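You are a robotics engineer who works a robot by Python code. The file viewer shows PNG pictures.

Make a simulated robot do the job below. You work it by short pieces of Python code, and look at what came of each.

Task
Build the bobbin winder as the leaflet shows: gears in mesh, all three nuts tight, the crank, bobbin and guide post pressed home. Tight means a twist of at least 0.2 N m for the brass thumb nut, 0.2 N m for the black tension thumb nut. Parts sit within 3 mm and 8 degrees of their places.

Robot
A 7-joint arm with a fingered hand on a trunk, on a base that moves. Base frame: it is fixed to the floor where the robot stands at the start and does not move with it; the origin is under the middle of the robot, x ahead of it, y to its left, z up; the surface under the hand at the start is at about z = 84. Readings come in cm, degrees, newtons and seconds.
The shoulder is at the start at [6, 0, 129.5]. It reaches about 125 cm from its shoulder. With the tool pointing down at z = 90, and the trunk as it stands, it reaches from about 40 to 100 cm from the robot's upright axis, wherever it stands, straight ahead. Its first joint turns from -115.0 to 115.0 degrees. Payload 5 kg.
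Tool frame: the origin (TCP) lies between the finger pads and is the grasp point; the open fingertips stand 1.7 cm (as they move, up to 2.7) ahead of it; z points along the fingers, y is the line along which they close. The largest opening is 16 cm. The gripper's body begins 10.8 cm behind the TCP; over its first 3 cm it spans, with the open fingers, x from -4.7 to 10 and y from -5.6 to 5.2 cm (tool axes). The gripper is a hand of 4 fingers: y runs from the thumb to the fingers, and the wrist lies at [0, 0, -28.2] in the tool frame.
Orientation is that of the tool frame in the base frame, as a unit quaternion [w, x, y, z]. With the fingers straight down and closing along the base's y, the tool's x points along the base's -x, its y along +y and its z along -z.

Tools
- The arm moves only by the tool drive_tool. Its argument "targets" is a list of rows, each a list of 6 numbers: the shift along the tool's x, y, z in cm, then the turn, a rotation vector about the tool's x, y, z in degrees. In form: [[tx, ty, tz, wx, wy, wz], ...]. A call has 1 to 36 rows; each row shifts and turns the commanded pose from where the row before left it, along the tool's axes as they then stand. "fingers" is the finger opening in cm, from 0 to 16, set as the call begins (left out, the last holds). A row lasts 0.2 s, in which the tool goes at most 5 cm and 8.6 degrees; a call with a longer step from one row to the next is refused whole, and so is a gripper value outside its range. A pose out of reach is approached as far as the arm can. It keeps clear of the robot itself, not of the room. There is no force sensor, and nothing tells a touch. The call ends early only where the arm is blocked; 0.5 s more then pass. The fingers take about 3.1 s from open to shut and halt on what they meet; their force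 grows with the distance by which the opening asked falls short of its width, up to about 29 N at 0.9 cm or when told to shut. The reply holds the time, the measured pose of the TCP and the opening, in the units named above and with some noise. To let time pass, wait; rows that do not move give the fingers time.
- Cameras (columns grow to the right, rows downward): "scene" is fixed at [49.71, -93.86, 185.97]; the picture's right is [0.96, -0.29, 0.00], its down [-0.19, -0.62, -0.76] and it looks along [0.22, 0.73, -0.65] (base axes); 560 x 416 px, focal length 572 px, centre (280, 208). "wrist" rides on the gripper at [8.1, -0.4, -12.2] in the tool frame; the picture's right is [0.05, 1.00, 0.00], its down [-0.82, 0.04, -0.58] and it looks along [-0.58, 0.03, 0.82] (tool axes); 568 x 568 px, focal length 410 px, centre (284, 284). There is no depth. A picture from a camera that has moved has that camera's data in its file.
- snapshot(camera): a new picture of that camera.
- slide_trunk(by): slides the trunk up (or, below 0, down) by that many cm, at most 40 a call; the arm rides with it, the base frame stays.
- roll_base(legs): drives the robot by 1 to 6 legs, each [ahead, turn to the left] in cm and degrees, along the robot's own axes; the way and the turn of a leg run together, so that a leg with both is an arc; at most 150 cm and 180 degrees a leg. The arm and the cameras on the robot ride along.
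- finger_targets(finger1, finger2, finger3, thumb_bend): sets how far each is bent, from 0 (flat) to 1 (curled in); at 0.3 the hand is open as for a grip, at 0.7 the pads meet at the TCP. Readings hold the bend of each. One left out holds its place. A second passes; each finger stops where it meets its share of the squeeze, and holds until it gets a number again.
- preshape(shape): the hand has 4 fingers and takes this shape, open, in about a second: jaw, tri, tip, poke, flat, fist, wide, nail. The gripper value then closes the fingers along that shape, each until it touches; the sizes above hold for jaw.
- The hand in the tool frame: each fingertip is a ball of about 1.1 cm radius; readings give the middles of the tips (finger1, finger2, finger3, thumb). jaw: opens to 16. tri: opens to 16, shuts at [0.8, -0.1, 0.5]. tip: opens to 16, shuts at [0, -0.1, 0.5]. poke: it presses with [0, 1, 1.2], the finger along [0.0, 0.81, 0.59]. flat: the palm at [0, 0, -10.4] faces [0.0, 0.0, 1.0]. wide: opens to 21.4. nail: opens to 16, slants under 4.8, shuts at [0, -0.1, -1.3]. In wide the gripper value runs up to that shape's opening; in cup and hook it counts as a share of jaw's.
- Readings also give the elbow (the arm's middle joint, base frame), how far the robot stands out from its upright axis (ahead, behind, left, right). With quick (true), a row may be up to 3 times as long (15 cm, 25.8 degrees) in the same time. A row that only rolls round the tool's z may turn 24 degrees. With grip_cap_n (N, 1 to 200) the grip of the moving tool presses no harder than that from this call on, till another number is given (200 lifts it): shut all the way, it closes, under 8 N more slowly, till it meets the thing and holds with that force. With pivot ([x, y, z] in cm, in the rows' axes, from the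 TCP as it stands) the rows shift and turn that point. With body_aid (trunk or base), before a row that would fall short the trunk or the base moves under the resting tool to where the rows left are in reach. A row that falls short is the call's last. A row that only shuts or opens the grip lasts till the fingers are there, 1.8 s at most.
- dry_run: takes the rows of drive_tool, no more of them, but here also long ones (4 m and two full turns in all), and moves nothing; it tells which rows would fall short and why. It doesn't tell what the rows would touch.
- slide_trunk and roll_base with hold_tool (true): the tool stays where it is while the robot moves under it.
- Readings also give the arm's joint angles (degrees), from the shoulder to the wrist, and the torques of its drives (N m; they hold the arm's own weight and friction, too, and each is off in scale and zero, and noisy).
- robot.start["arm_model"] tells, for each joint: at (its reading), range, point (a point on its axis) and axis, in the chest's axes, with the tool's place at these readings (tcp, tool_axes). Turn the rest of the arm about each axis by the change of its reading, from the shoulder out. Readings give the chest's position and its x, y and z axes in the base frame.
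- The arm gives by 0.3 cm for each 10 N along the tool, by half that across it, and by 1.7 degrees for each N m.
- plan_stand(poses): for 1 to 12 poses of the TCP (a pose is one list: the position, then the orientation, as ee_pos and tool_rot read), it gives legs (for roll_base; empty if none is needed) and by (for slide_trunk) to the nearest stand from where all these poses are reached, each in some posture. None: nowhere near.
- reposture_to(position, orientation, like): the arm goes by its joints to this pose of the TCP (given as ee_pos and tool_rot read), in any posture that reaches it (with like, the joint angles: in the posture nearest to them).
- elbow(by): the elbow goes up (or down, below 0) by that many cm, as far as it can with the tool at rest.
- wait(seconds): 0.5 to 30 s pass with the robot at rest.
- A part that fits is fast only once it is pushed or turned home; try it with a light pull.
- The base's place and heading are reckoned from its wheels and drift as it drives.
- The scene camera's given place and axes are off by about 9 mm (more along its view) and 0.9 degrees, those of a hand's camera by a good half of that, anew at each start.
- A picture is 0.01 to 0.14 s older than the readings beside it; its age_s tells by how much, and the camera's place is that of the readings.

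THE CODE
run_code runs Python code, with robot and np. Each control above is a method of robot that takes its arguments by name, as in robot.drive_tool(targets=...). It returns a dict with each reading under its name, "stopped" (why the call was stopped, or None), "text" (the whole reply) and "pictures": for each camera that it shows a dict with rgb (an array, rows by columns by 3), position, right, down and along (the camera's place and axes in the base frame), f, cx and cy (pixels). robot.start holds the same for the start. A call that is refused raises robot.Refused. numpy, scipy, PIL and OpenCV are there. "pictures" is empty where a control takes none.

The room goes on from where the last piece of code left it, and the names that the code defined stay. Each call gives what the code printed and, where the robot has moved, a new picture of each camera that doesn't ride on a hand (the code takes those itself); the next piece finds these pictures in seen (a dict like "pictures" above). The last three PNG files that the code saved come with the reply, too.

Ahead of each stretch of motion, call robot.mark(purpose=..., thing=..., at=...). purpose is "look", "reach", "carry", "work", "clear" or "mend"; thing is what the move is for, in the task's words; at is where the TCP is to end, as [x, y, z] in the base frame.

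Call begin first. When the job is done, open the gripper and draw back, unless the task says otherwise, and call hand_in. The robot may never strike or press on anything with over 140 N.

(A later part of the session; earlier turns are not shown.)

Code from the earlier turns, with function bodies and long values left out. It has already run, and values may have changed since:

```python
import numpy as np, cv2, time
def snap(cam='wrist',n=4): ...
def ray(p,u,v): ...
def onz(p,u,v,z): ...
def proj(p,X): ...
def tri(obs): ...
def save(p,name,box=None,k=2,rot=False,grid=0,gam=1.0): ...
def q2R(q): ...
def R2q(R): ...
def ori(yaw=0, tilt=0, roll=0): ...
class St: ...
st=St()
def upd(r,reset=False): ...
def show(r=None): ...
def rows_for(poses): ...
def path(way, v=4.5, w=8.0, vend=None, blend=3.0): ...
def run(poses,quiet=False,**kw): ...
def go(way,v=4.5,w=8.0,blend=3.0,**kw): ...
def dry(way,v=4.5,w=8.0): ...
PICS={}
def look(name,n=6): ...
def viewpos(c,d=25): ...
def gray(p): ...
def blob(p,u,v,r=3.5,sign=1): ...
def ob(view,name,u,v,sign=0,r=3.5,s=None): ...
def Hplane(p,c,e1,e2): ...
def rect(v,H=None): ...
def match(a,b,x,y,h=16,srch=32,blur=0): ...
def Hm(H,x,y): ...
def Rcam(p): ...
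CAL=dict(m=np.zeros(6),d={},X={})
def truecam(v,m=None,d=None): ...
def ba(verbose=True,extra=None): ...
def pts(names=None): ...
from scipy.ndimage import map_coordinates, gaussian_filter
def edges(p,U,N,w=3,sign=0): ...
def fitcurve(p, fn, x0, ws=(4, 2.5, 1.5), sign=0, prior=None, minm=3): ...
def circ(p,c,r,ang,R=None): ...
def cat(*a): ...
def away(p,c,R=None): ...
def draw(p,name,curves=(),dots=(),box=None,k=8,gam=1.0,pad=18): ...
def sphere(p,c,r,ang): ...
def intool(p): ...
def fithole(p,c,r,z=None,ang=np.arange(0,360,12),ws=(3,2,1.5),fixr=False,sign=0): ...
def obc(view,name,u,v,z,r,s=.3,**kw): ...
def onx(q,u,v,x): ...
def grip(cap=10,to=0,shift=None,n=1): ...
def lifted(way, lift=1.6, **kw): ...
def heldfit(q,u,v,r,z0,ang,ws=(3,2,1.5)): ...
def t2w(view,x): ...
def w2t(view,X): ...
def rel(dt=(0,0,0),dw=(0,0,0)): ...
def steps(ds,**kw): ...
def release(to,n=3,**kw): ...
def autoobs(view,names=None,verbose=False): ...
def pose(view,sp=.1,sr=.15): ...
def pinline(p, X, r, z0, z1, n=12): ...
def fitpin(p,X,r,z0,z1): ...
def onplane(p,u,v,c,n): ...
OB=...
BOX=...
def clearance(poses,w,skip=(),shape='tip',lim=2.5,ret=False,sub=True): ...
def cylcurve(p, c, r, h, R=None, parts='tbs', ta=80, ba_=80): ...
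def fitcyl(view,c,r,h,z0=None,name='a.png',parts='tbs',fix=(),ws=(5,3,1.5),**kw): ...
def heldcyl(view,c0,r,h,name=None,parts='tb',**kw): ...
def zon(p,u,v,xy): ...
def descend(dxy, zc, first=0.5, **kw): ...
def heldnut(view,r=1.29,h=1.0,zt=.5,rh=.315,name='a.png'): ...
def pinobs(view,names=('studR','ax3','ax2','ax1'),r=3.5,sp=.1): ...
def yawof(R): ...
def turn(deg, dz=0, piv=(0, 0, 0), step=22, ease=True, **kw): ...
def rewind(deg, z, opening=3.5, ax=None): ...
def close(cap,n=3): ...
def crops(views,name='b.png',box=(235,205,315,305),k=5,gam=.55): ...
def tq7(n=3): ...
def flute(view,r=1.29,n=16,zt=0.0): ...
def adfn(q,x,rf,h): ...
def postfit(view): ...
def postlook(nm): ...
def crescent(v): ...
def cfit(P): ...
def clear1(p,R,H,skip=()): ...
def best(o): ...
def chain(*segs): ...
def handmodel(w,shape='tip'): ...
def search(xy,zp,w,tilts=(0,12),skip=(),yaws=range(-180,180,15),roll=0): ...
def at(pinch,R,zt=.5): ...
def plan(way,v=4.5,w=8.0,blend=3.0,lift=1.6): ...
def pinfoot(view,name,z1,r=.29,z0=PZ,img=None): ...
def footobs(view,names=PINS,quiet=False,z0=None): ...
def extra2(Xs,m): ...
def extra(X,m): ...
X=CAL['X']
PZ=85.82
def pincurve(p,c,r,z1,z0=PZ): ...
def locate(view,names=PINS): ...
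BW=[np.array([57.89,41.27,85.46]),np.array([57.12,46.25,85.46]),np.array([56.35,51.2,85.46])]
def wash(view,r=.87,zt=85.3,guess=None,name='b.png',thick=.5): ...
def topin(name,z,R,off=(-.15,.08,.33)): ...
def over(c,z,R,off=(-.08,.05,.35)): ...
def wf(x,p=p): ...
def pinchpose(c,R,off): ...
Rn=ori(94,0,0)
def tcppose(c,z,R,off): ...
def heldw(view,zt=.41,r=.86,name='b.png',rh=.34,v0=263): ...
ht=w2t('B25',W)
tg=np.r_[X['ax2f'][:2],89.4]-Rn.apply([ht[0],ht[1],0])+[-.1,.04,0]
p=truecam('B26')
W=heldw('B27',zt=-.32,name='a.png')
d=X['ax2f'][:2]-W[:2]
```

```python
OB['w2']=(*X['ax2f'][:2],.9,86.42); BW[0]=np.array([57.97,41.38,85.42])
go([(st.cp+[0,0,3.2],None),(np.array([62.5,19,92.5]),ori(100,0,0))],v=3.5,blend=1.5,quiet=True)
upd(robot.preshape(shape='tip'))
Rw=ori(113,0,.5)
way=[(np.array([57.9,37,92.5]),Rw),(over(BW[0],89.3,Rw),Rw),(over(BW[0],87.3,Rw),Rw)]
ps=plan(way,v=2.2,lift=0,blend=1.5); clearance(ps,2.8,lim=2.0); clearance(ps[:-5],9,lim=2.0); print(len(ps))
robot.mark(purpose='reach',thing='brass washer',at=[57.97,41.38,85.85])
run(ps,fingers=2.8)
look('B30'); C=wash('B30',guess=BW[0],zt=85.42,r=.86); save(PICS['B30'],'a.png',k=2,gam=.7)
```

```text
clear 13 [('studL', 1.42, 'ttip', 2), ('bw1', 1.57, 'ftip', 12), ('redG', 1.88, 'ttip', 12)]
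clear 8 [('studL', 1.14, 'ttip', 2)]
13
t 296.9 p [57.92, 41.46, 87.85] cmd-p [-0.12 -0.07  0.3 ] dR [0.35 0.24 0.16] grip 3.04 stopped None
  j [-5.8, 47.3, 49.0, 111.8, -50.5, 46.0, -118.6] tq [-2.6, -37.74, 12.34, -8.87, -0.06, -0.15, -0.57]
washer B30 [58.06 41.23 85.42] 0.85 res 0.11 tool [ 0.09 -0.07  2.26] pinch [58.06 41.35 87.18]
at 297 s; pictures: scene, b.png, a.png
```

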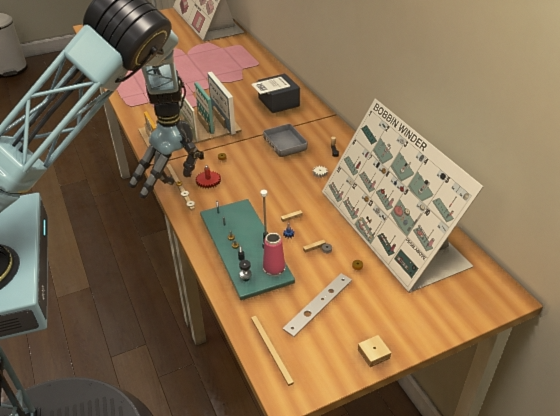

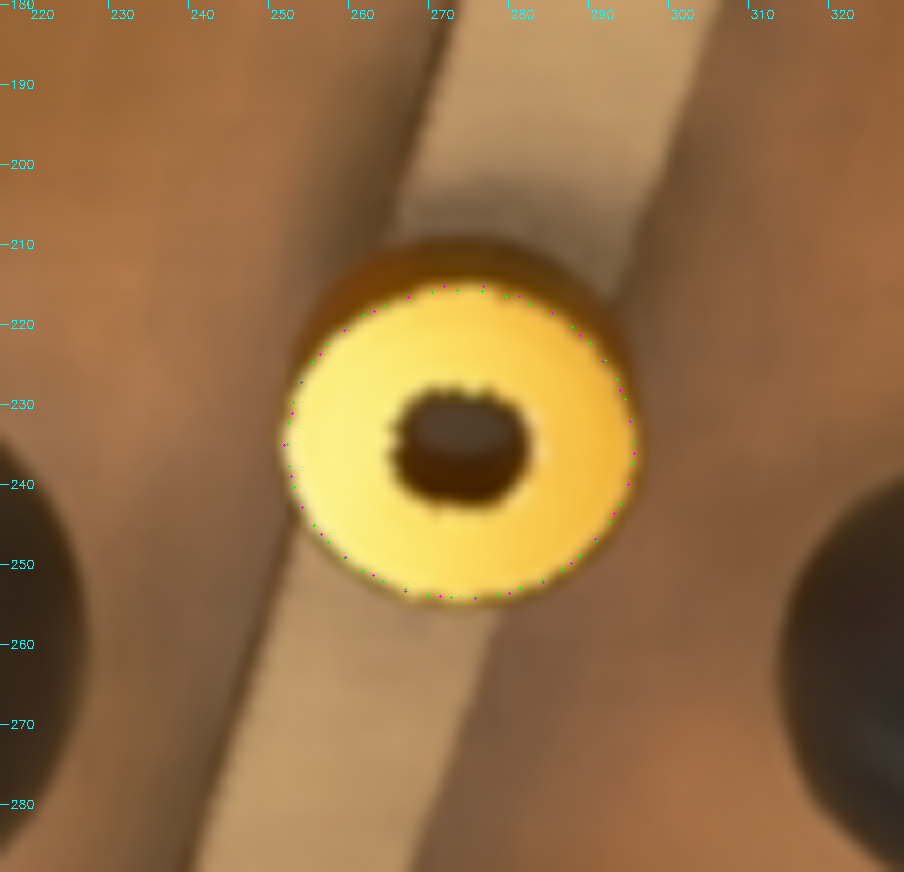

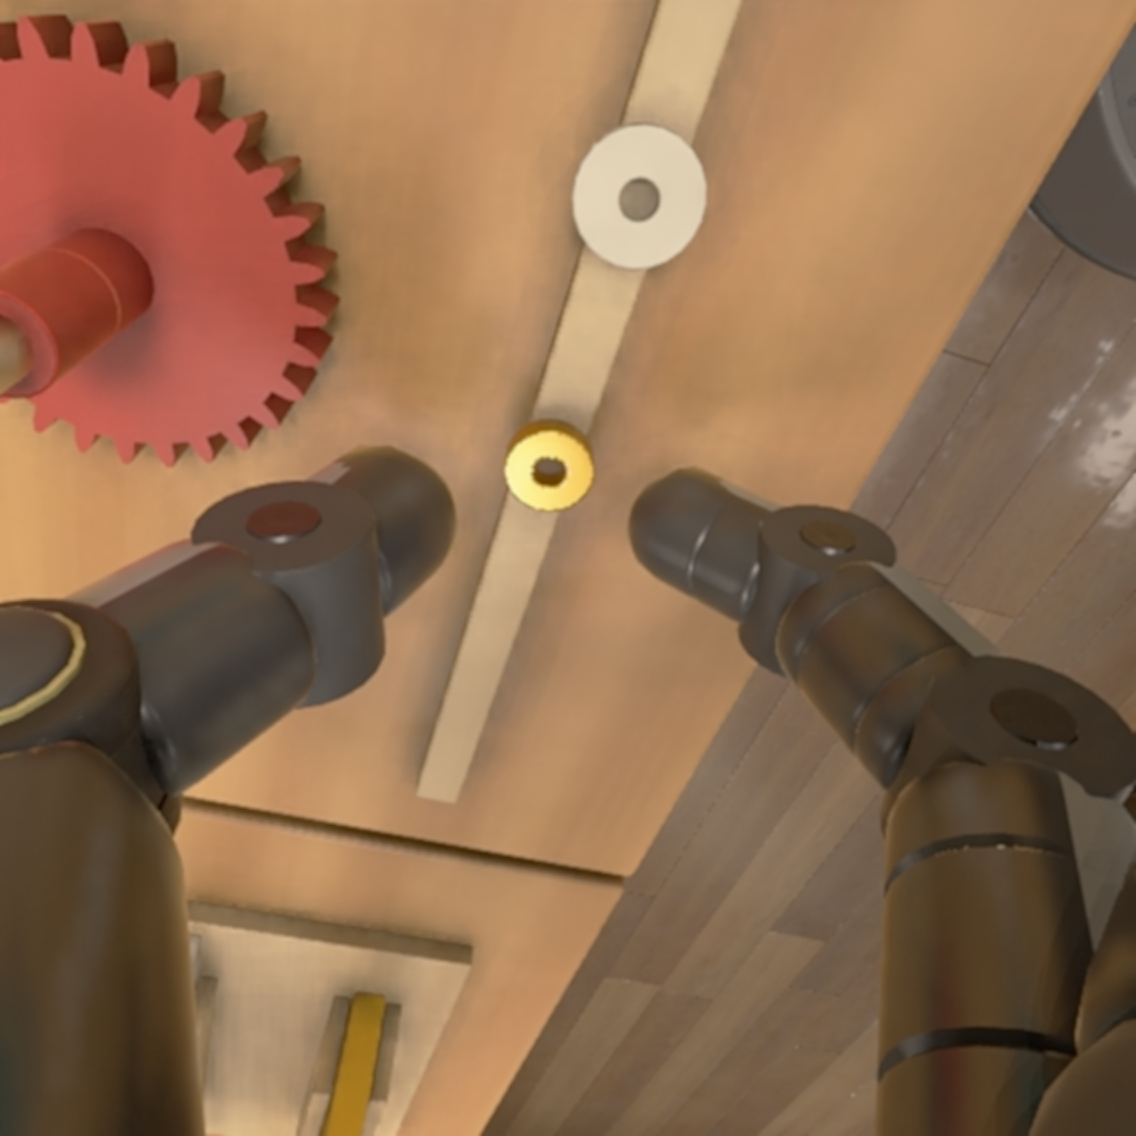

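```python
def centre(view,Cfun,tol=.07,k=.6,dz=0):
    look(view,4); C=Cfun(view); t=w2t(view,C); pc=t2w(view,[0,-.12,.5]); d=(C-pc); d[2]=0; dt=st.cR.inv().apply(d)
    print('off centre (tool)',dt)
    return d,dt
d=(C-t2w('B30',[0,-.12,.5]))[:2]
descend(d*.8,86.2)
d,dt=centre('B31',lambda v:wash(v,guess=C,zt=85.42,r=.86))
if abs(dt[0])>.07:
    steps([d*.6],quiet=True); d,dt=centre('B31b',lambda v:wash(v,guess=C,zt=85.42,r=.86))
assert abs(dt[0])<.1
r=close(10,1); show()
look('B32',3); W=heldw('B32',zt=.45,name='c.png')
```

```text
t 297.9 p [57.87, 41.16, 85.94] cmd-p [-0.08  0.13  0.26] dR [0.19 0.21 0.16] grip 2.78 stopped None
  j [-6.8, 48.6, 47.4, 112.0, -52.1, 44.5, -117.6] tq [-3.04, -36.02, 10.54, -7.88, 0.05, 0.08, -0.63]
washer B31 [58.   41.25 85.42] 0.854 res 0.14 tool [ 0.02 -0.09  0.38] pinch [58.   41.27 85.3 ]
off centre (tool) [0.02 0.03 0.  ]
t 298.6 p [57.9, 41.14, 85.94] cmd-p [-0.11  0.15  0.26] dR [0.09 0.27 0.16] grip 1.59 stopped None
  j [-6.8, 48.5, 47.3, 112.0, -52.2, 44.3, -117.5] tq [-2.94, -36.09, 11.97, -7.67, 0.11, -0.17, -0.6]
held B32 tool [-0.06 -0.11  0.45] 0.863 hole [-0.06 -0.11  0.45] 0.346 res 0.15 world [58.03 41.2  85.49]
at 299 s; pictures: scene, b.png, c.png
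```

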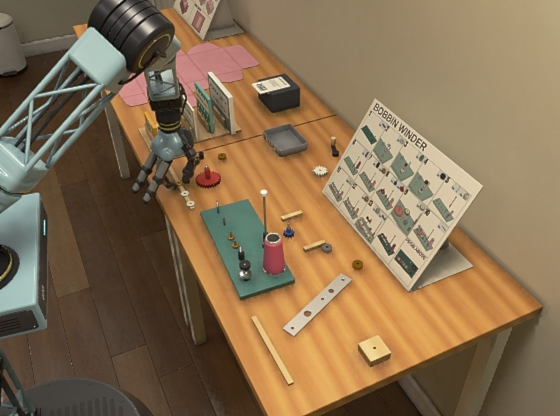

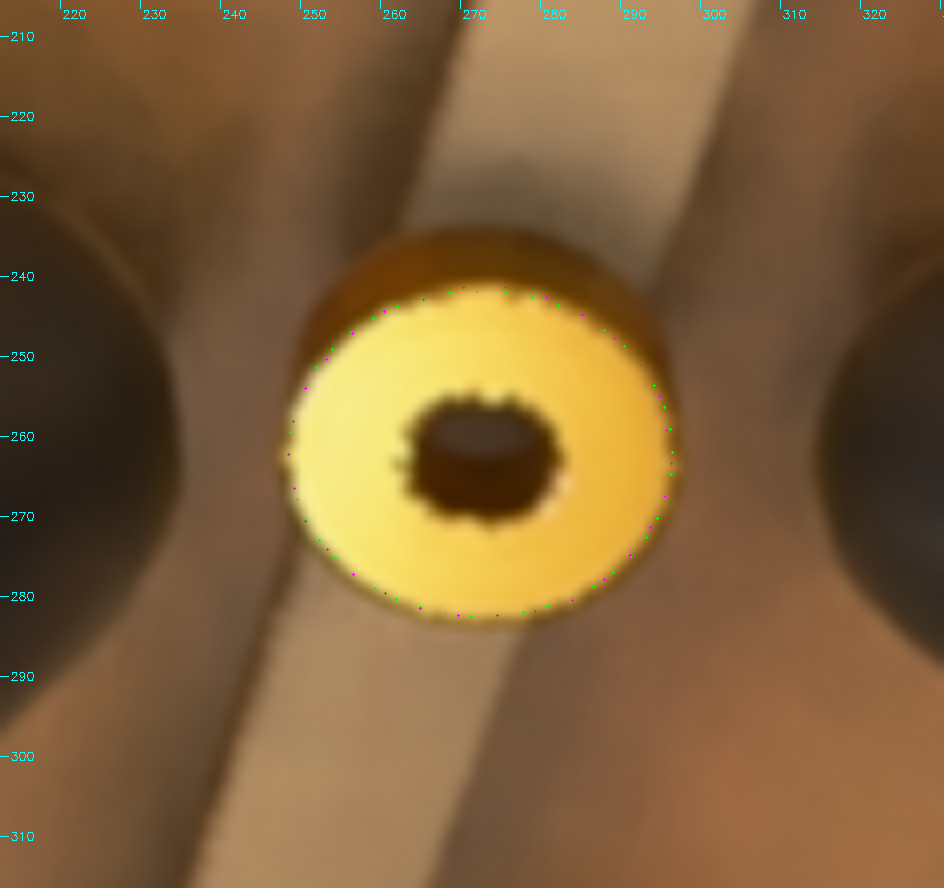

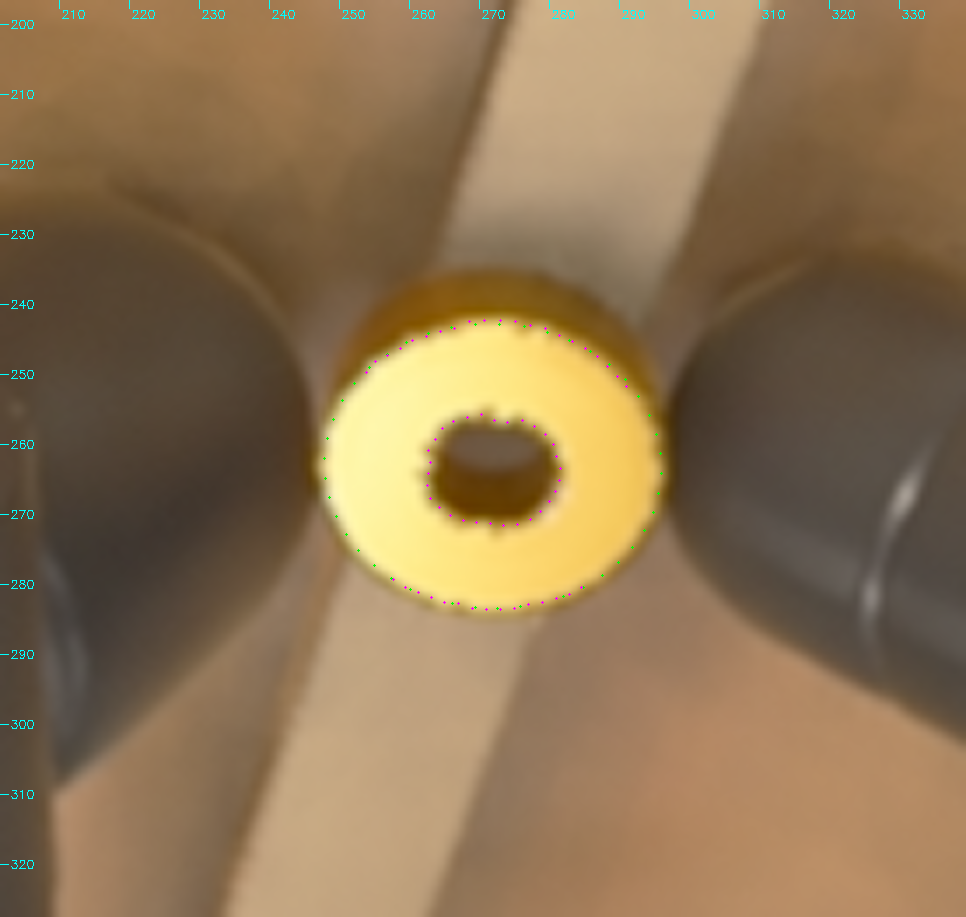

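```python
r=close(10,1); print(r['grip_width'],r['clock'])
assert 1.3<r['grip_width']<1.56
del OB['bw1']
Ra=ori(100,0,.5)
way=[(np.array([58,38,91.5]),None),(np.array([60.5,22,92.5]),Ra),(np.array([63.8,18.9,91.8]),Ra),(topin('ax1',89.6,Ra,off=(-.12,.06,.36)),Ra)]
ps=plan(way,blend=2.5); clearance(ps,1.5,lim=2.2)
robot.mark(purpose='carry',thing='brass washer',at=[66.33,18.95,87.8])
run(ps)
look('B33'); locate('B33',['ax1','studL']); W=heldw('B33',zt=.45); print('needed',X['ax1f'][:2]-W[:2]); 
p=truecam('B33'); draw(p,'a.png',[proj(p,np.array([X[n] for n in ('ax2','ax1','studL')]))],box=(200,50,345,400),k=3,gam=.6)
```

```text
1.41 299.3
clear 10 [('ax1', 0.82, 'ttip', 9), ('table', 0.93, 'ttip', 0), ('redG', 1.52, 'ttip', 0), ('studL', 2.14, 'ttip', 7)]
t 302.5 p [66.3, 18.76, 90.14] cmd-p [-0.19  0.23  0.32] dR [ 0.04 -0.07 -0.07] grip 1.27 stopped None
  j [19.4, 41.0, 49.3, 118.5, -46.8, 43.0, -129.9] tq [-3.66, -33.83, 10.53, -10.1, 0.17, -0.08, -0.68]
feet B33 [('ax1', [0.05, 0.05]), ('studL', [0.06, 0.15])]
pose B33 [-0.05 -0.04 -0.01 -0.01  0.01 -0.  ] res [0.0, -0.0] tcp [66.18 18.85 90.08] cmd [66.11 18.99 90.46]
held B33 tool [-0.11 -0.17  0.45] 0.88 hole [-0.1  -0.17  0.45] 0.345 res 0.28 world [66.32 18.98 89.63]
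needed [ 0.   -0.03]
at 302 s; pictures: scene, b.png, a.png
```

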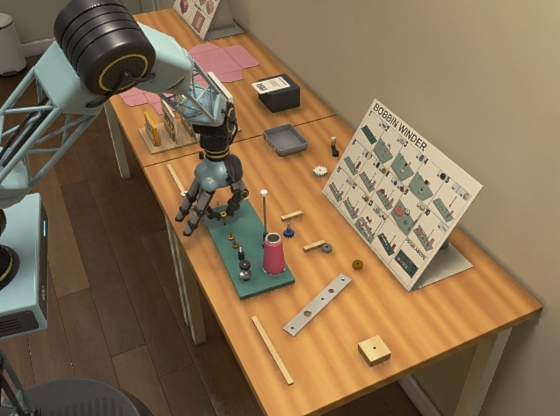

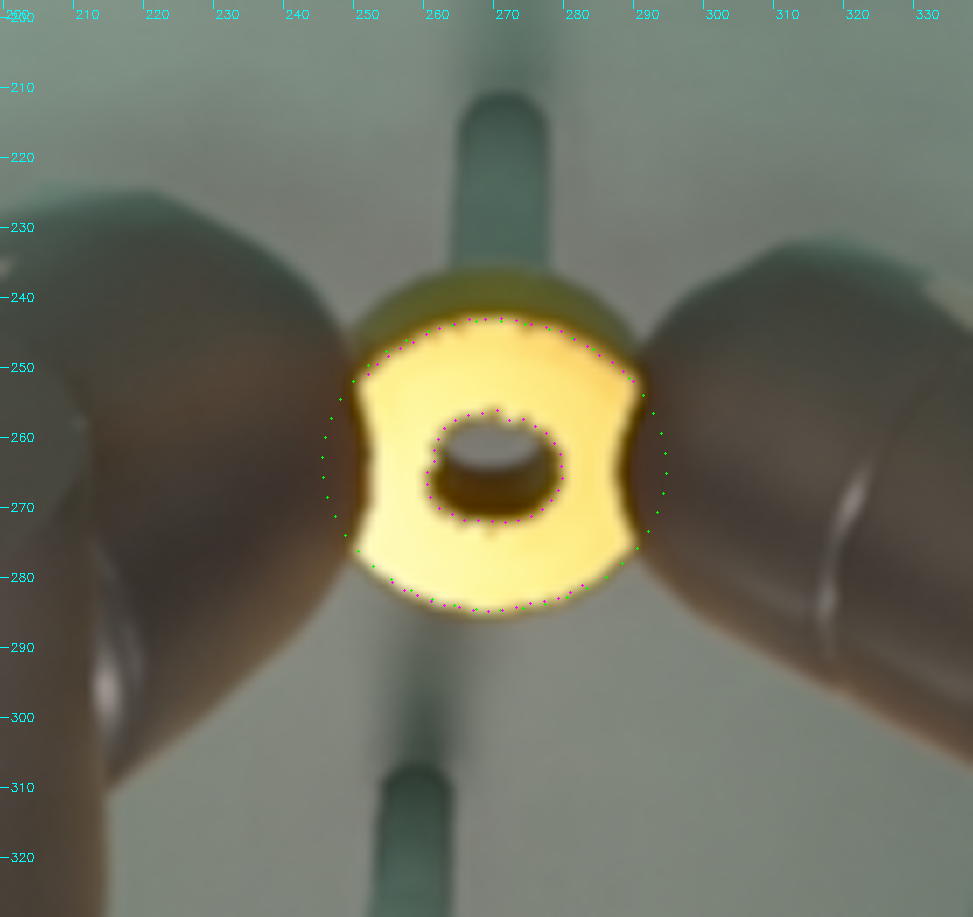

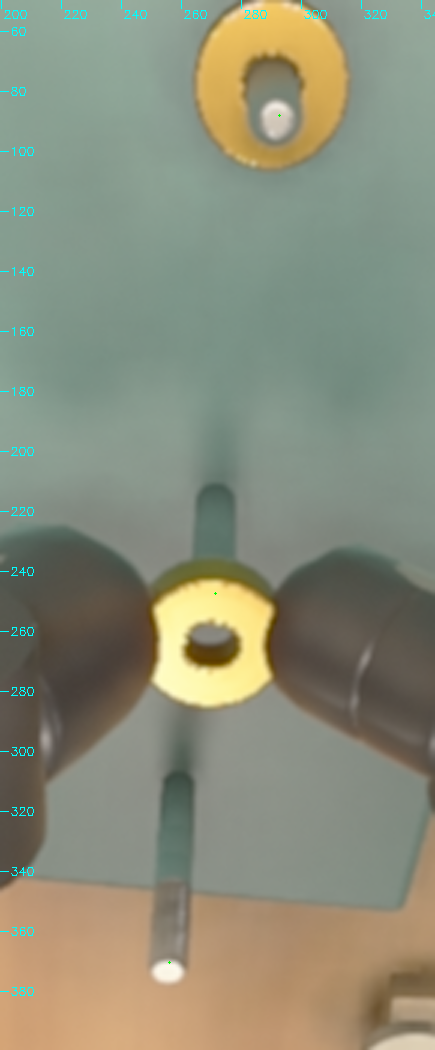

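```python
CAL['X']['studLf']=np.array([65.84,24.26,PZ])
descend(np.zeros(2),st.cp[2]-1.3)
look('B34',3); W=heldw('B34',zt=.45,name=None)
assert abs(st.r['grip_width']-1.3)<.15 and abs(w2t('B34',W)[0]+.1)<.15
descend(np.zeros(2),88.2)
robot.mark(purpose='clear',thing='brass washer',at=(st.cp+[0,0,4]).tolist())
release(2.8,2); look('B35',3); crops(['B33','B34','B35'],'a.png',box=(225,195,320,315),k=4)
print('spacerL'); 
for n in ('bw1','bw2','bw3'): OB.pop(n,None)
OB['w1']=(*X['ax1f'][:2],.9,86.42); BOX['strip']=([57.9,41.0],[.55,11.6],8.8,84.83)
search(X['spacerL'],85.6,2.8,tilts=(0,-8),skip=['spacerL'],yaws=range(70,140,10))
```

```text
t 304.1 p [66.3, 18.78, 88.73] cmd-p [-0.19  0.21  0.43] dR [ 0.13 -0.14  0.02] grip 1.22 stopped None
  j [18.3, 42.1, 47.9, 118.5, -48.1, 42.0, -128.9] tq [-5.61, -33.55, 11.48, -9.16, 0.17, -0.76, -0.6]
held B34 tool [-0.06 -0.15  0.45] 0.854 hole [-0.08 -0.16  0.45] 0.348 res 0.28 world [66.37 19.   88.29]
t 304.9 p [66.35, 18.93, 87.86] cmd-p [-0.24  0.06  0.34] dR [ 0.13 -0.14 -0.07] grip 1.21 stopped None
  j [17.7, 42.8, 47.1, 118.5, -48.9, 41.3, -128.3] tq [-5.56, -34.22, 12.62, -9.21, 0.15, -1.17, -0.55]
spacerL
 tilt 0 70:-0.6(rack) 80:-0.3(strip) 90:-0.3(strip) 100:-0.1(strip) 110:-0.2(strip) 120:-0.3(strip) 130:-0.2(strip)
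 tilt -8 70:-0.8(rack) 80:0.1(strip) 90:0.2(strip) 100:0.3(strip) 110:-0.6(strip) 120:-0.7(strip) 130:-0.5(strip)
at 307 s; pictures: scene, a.png
```

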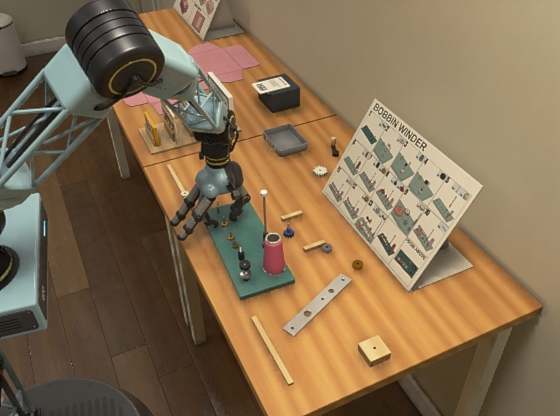

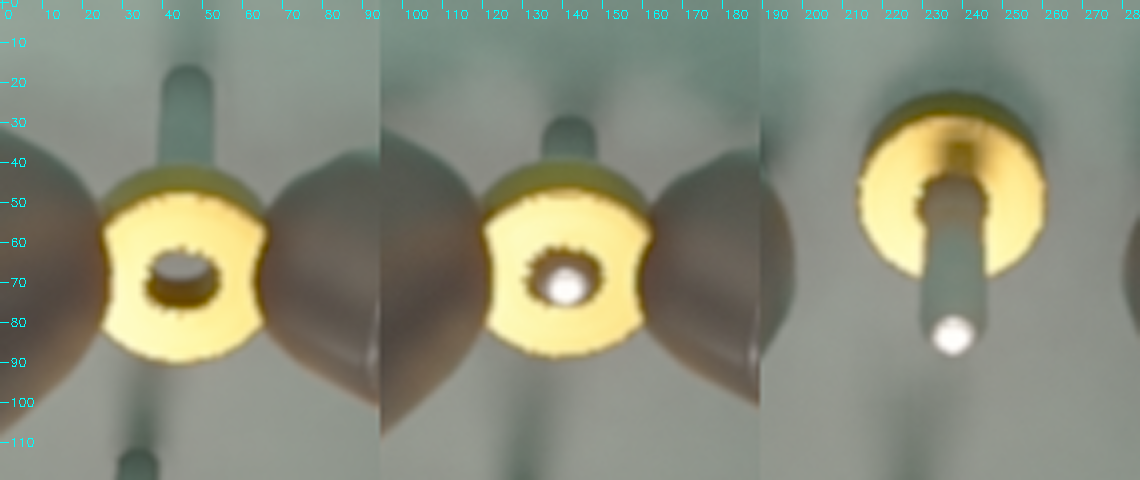

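```python
Rs_=ori(96,0,3); sp=X['spacerL']
p0=st.cp.copy()
way=[(p0+[0,0,4.6],None),(np.array([66.4,35,93.5]),Rs_),(np.array([66.5,51.5,92.5]),Rs_),(over(sp,87.9,Rs_),Rs_)]
ps=plan(way,lift=0,blend=2.0); clearance(ps,2.8,lim=2.5); print(len(ps))
assert clearance(ps,2.8,lim=2.5,ret=True)[0][0][0]>.8
robot.mark(purpose='reach',thing='black spacer',at=[66.65,53.27,86.15])
run(ps)
look('Q6'); x=fitcyl('Q6',sp,.785,2.0,name='b.png'); print(t2w('Q6',[0,-.12,.5])); save(PICS['Q6'],'a.png',k=2,gam=.7)
```

```text
clear 11 [('ax1', 1.3, 'ttip', 0), ('spacerL', 1.34, 'ttip', 10), ('studL', 2.09, 'ftip', 2), ('red', 2.43, 'ttip', 6)]
11
t 309.7 p [66.27, 53.38, 88.3] cmd-p [ 0.22 -0.07  0.45] dR [-0.08 -0.01  0.  ] grip 2.88 stopped None
  j [-16.4, 57.4, 46.0, 85.6, -42.9, 58.3, -112.8] tq [-3.48, -46.85, 13.72, -11.38, 0.04, -0.26, -0.52]
cyl Q6 [66.815, 53.384, 0.79, 1.972] res 0.06
[66.42 53.45 87.85]
at 310 s; pictures: scene, b.png, a.png
```

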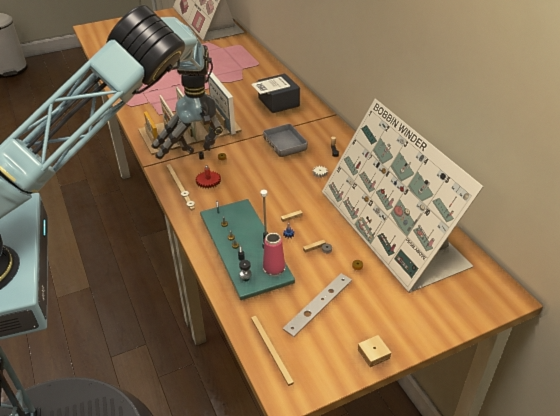

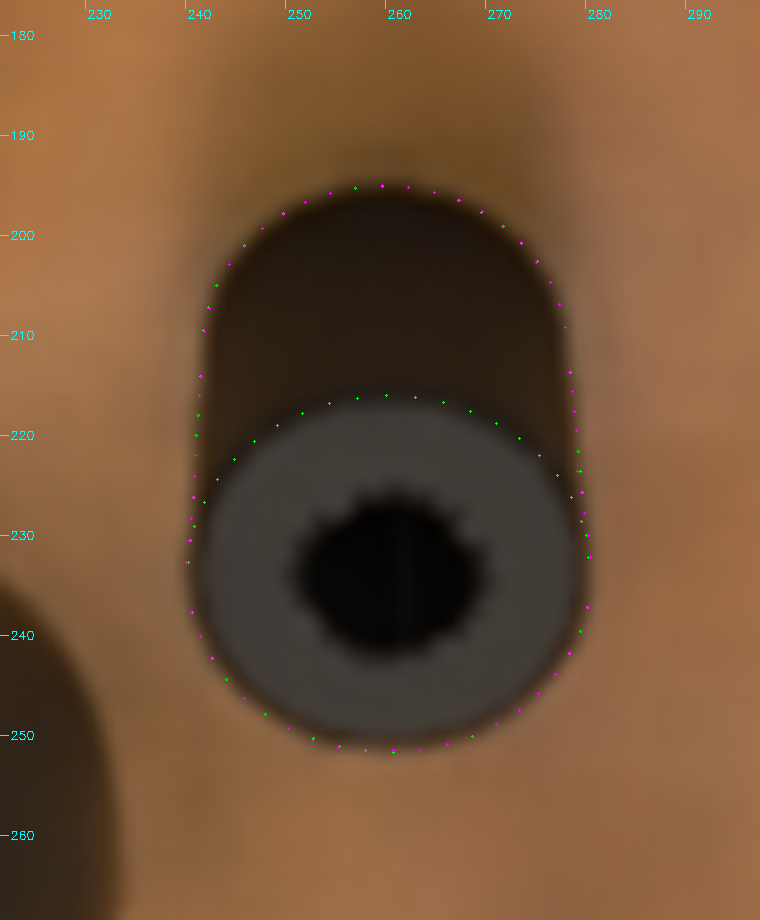

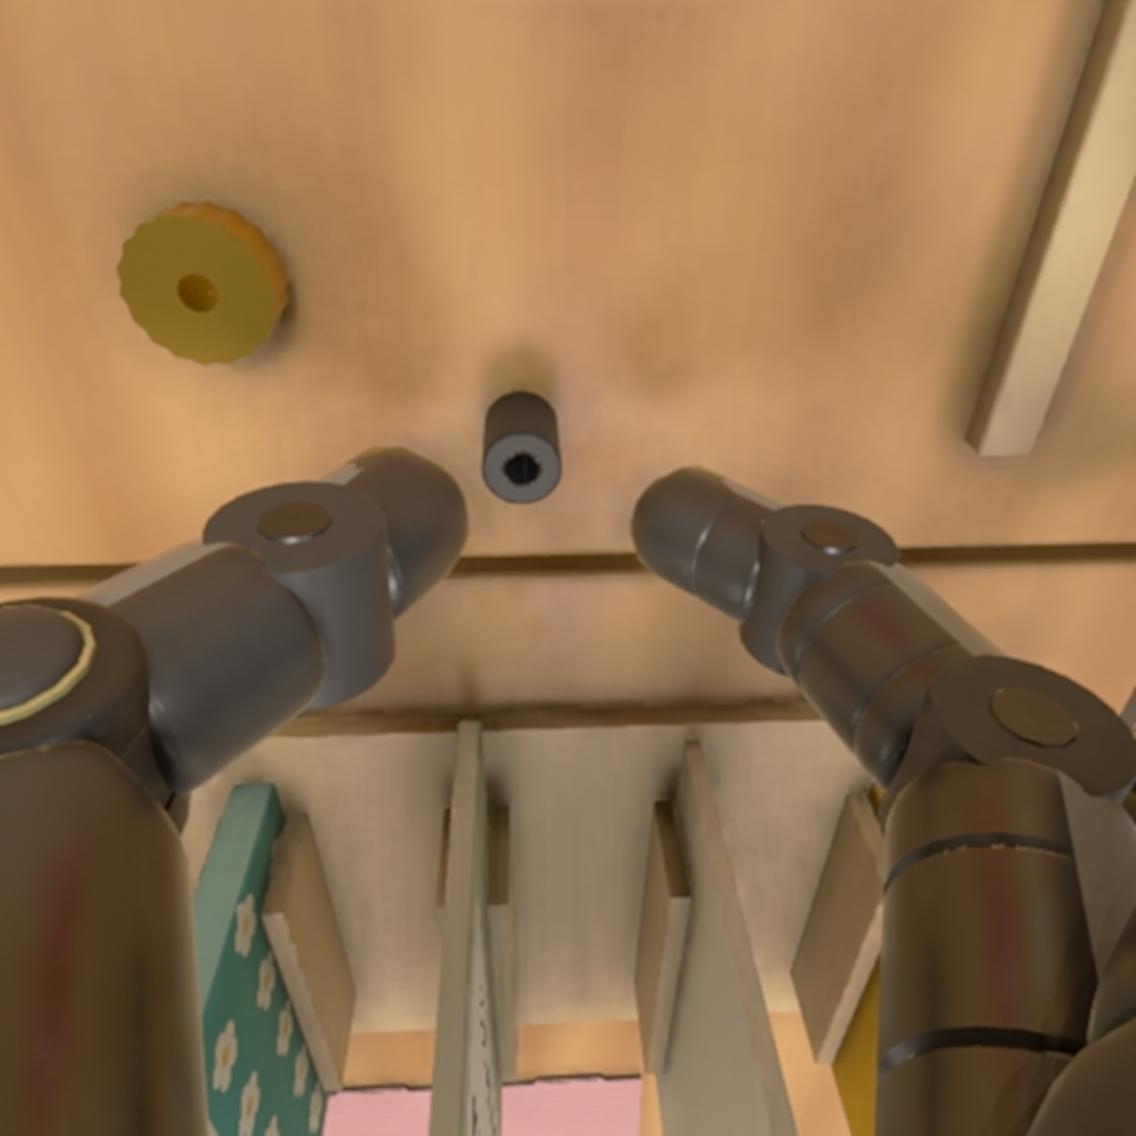

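```python
pc=t2w('Q6',[0,-.12,.5]); d=x[:2]-pc[:2]
descend(d*.6,st.cp[2]-(pc[2]-85.6)-.08)
def spc(v):
    global x
    x=fitcyl(v,x,.785,2.0,name='b.png',fix='rh'); return np.r_[x[:2],85.6]
d,dt=centre('Q7',spc); print(t2w('Q7',[0,-.12,.5]))
if abs(dt[0])>.08 or abs(dt[1])>.2:
    steps([d*.6],quiet=True); d,dt=centre('Q7b',spc)
assert abs(dt[0])<.11
del OB['spacerL']
Ra=ori(97,0,3)
way=[(np.array([66.3,50,94.]),None),(np.array([65.9,30,94.5]),Ra),(topin('studL',92.15,Ra,off=(-.15,.1,.36)),Ra)]
ps=plan(way,blend=2.5); clearance(ps,1.3,lim=2.5)
r=close(10,2); print(r['grip_width'])
robot.mark(purpose='carry',thing='black spacer',at=[65.84,24.26,87.85])
run(ps)
look('Q8'); locate('Q8',['studL']); pinobs('Q8',['ax1'])
f=heldcyl('Q8',[0,-.2,2.02],.785,2.0,name='c.png',parts='tb'); s=pinfoot('Q8','studL',87.6,z0=PZ); print('needed',s-f[:2])
save(PICS['Q8'],'a.png',k=2,gam=.7)
```

```text
t 311.0 p [66.87, 53.25, 85.95] cmd-p [-0.14  0.02  0.47] dR [-0.08 -0.01  0.  ] grip 2.87 stopped None
  j [-16.7, 59.0, 45.0, 85.2, -43.7, 56.9, -112.9] tq [-3.83, -46.79, 13.06, -10.83, 0.17, -0.2, -0.51]
cyl Q7 [66.784, 53.112, 0.773, 2.0] res 0.14
off centre (tool) [0.02 0.09 0.  ]
[66.87 53.14 85.42]
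clear 11 [('table', 1.07, 'ttip', 0), ('strip', 1.09, 'idle', 0), ('studL', 1.72, 'ttip', 10), ('brassL', 2.38, 'ttip', 0)]
1.1
t 315.4 p [65.77, 24.4, 92.58] cmd-p [-0.15 -0.05  0.43] dR [-0.11 -0.01 -0.22] grip 1.03 stopped None
  j [15.1, 41.9, 51.6, 114.1, -42.4, 48.6, -126.4] tq [-3.45, -34.52, 11.37, -10.44, 0.12, 0.04, -0.53]
feet Q8 [('studL', [-0.08, -0.07])]
pose Q8 [ 0.07  0.06  0.02  0.01 -0.02  0.  ] res [-0.1, 0.0] tcp [65.71 24.41 92.52] cmd [65.62 24.35 93.01]
pose Q8 [ 0.05  0.08 -0.03 -0.01 -0.06 -0.1 ] res [-0.4, -0.2, 0.4, 0.2] tcp [65.68 24.44 92.47] cmd [65.62 24.35 93.01]
held Q8 foot world [65.78 24.58 90.49] tool [-0.13 -0.22  1.98] res 0.19
pin studL [65.82 24.27  0.29] off [-0.01  0.12] res 0.07
needed [ 0.04 -0.32]
at 315 s; pictures: scene, b.png, c.png, a.png
```

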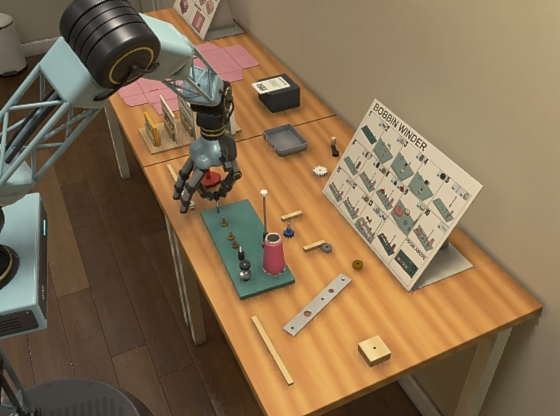

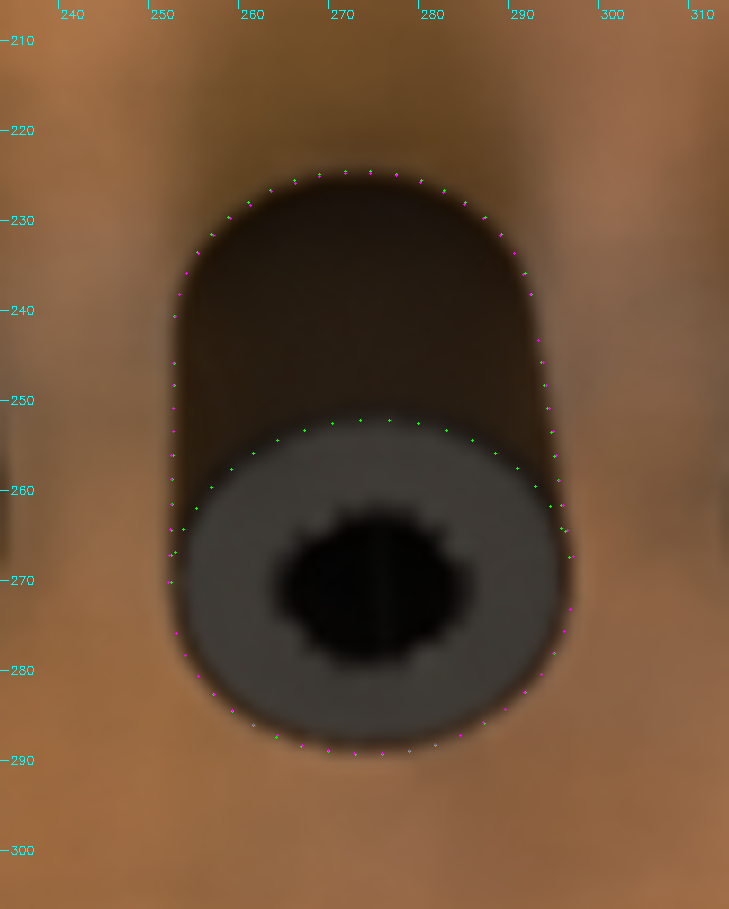

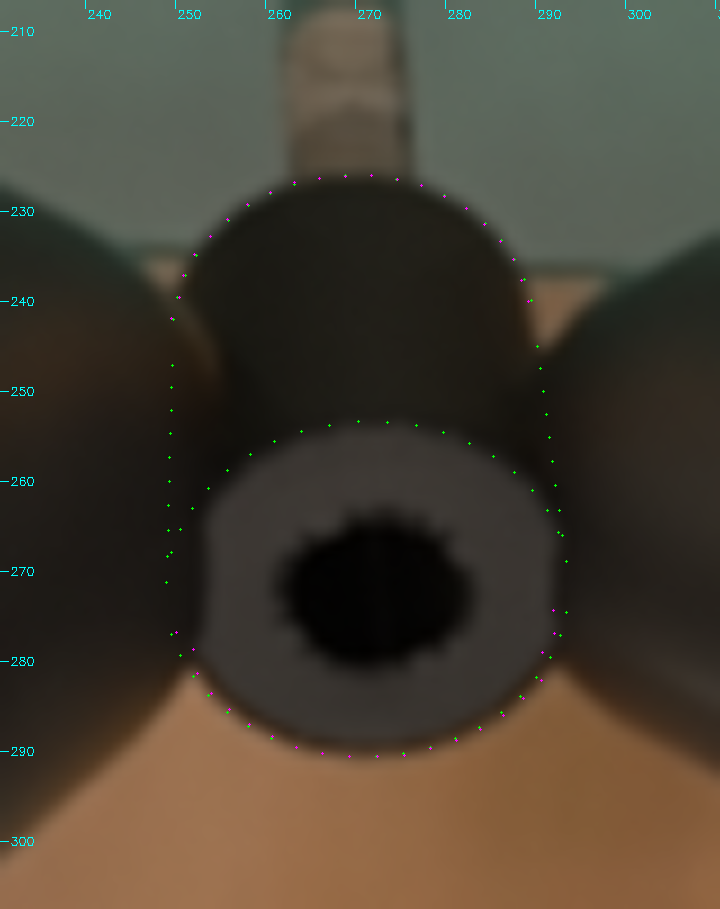

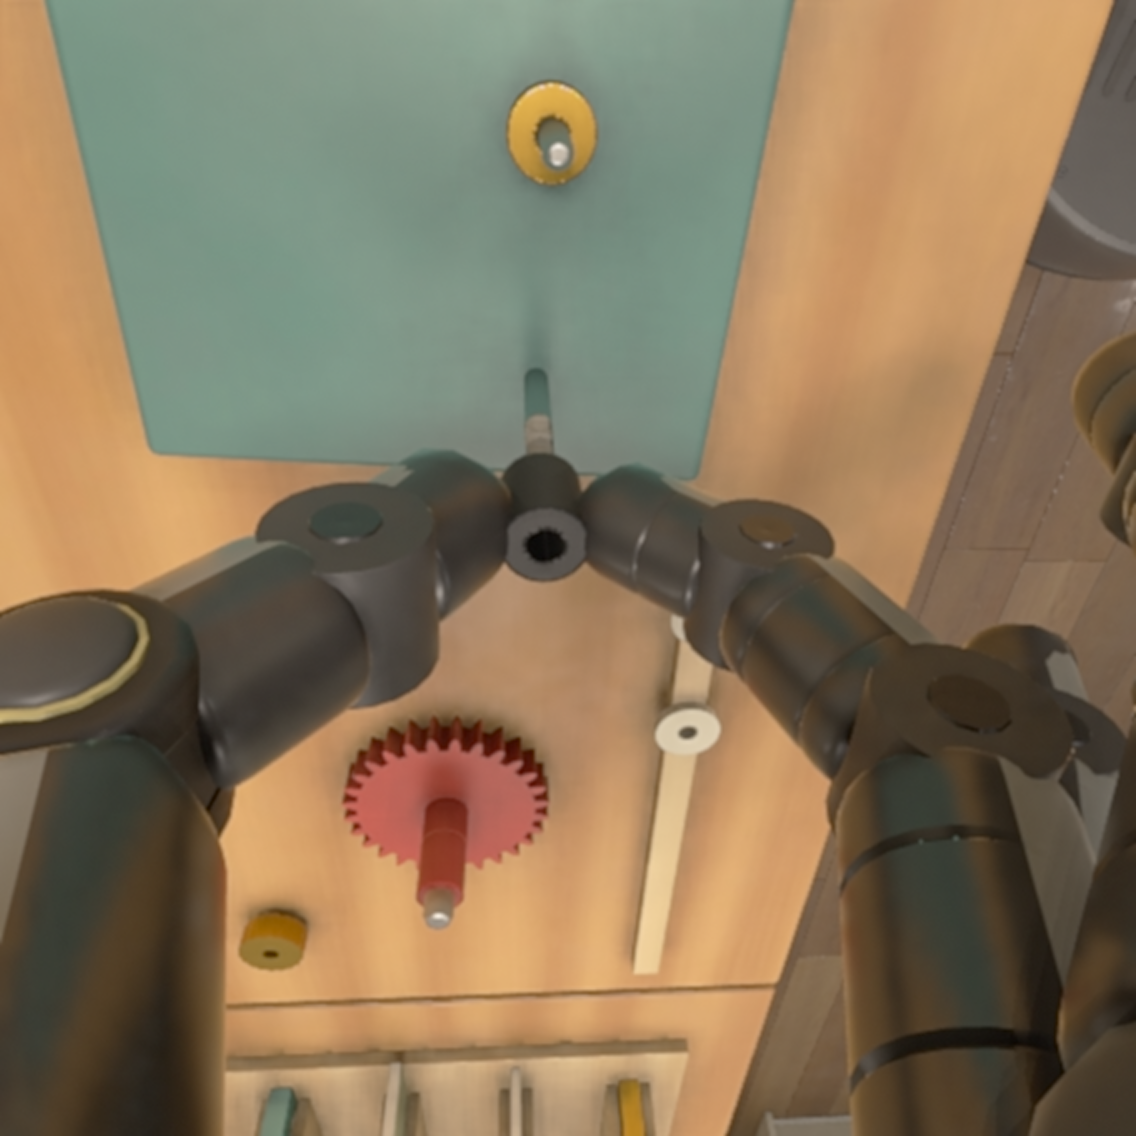

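```python
def align(view,held,target,tol=.07):
    look(view,4); f=held(view); s=target(view); d=s-f[:2]; print('needed',d,'foot z',round(f[2],2)); return d,f
def sp_held(v): locate(v,['studL']); return heldcyl(v,[-.1,-.22,1.98],.785,2.0,name='c.png',parts='tb')
sp_t=lambda v:pinfoot(v,'studL',87.6,z0=PZ)
steps([[.03,-.21,-.2]],quiet=True)
d,f=align('Q9',sp_held,sp_t)
assert np.linalg.norm(d)<.15
descend(d*.5,st.cp[2]-1.2)
look('Q10',3); crops(['Q9','Q10'],'a.png',box=(225,170,320,305),k=4)
```

```text
feet Q9 [('studL', [-0.01, -0.09])]
pose Q9 [ 0.01  0.07  0.03  0.02 -0.    0.  ] res [-0.0, 0.1] tcp [65.81 24.24 92.43] cmd [65.65 24.14 92.81]
held Q9 foot world [65.91 24.38 90.44] tool [-0.13 -0.22  1.98] res 0.21
pin studL [65.84 24.26  0.29] off [0.01 0.11] res 0.05
needed [-0.07 -0.12] foot z 90.44
t 316.8 p [65.73, 24.2, 91.37] cmd-p [-0.12 -0.12  0.24] dR [ 0.06 -0.   -0.06] grip 1.03 stopped None
  j [14.4, 42.7, 50.5, 114.4, -43.4, 47.6, -125.6] tq [-4.18, -34.35, 11.39, -9.73, 0.22, -0.24, -0.57]
at 317 s; pictures: scene, c.png, a.png
```

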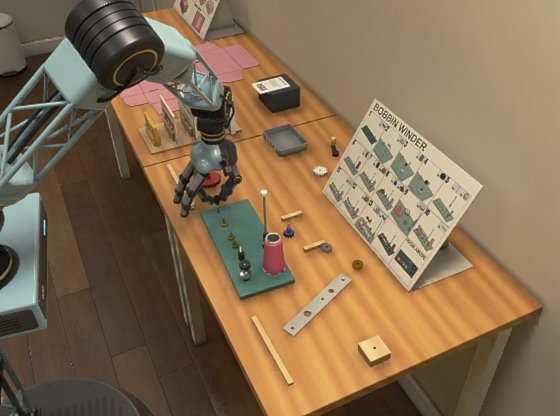

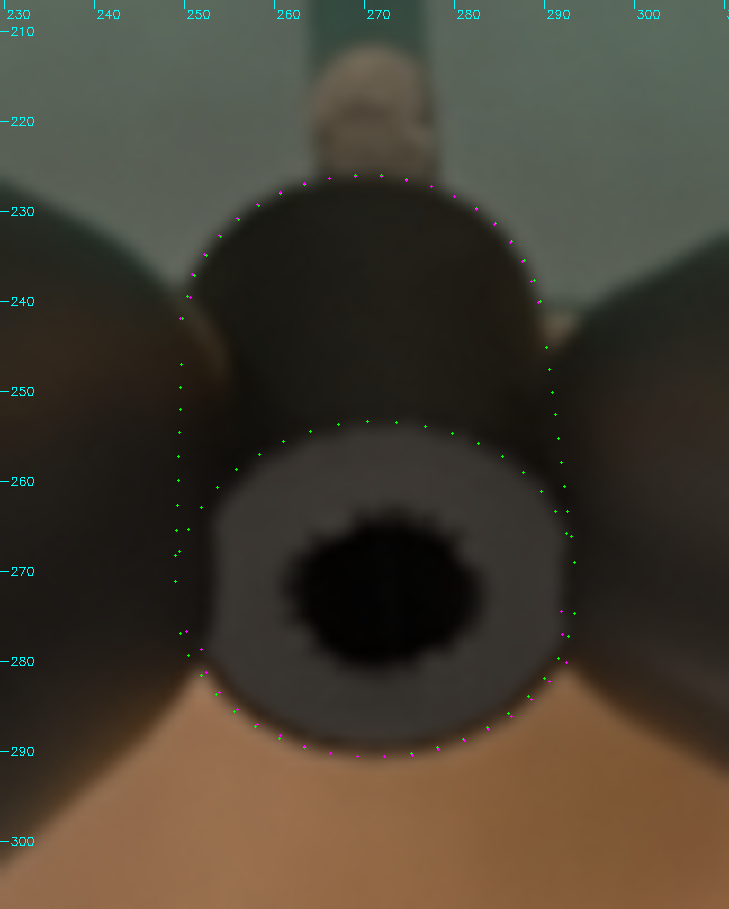

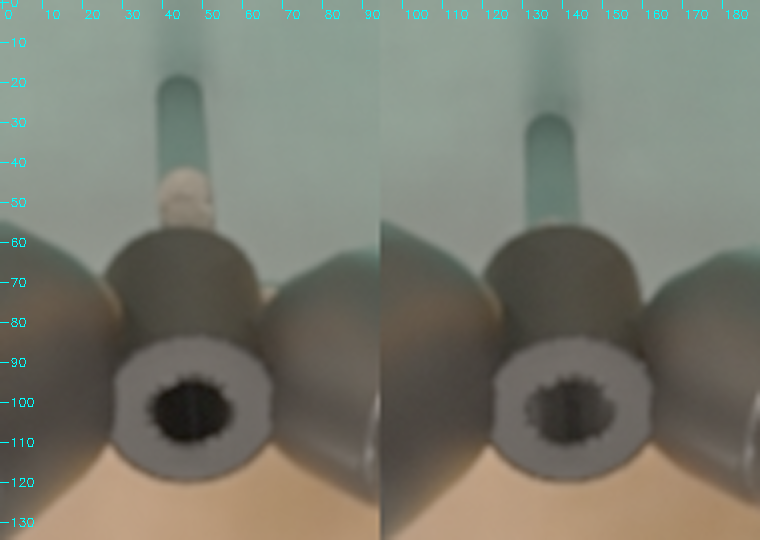

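```python
descend(np.array([0,.03]),88.22)
look('Q11',4)
robot.mark(purpose='clear',thing='black spacer',at=(st.cp+[0,0,4.5]).tolist())
release(3.0,2); look('Q12'); pinobs('Q12',['ax1'])
OB['spL']=(*X['studLf'][:2],.8,87.85); OB['studL']=(*X['studLf'][:2],.3,89.95)
save(PICS['Q12'],'a.png',k=2,gam=.7); save(PICS['Q8'],'b.png',(160,345,290,475),k=7,grid=10,gam=.7); save(PICS['B30'],'c.png',(0,0,190,250),k=4,grid=20,gam=.7)
```

```text
t 318.2 p [65.75, 24.18, 87.87] cmd-p [-0.14 -0.07  0.35] dR [-0.02 -0.09 -0.22] grip 1.02 stopped None
  j [12.5, 45.2, 47.5, 114.7, -46.3, 44.8, -123.7] tq [-3.76, -37.2, 11.36, -8.69, -0.02, -0.23, -0.47]
pose Q12 [ 0.01  0.12  0.02 -0.01 -0.    0.  ] res [-0.0, 0.1] tcp [65.63 24.22 87.87] cmd [65.61 24.11 88.22]
at 320 s; pictures: scene, a.png, b.png, c.png
```

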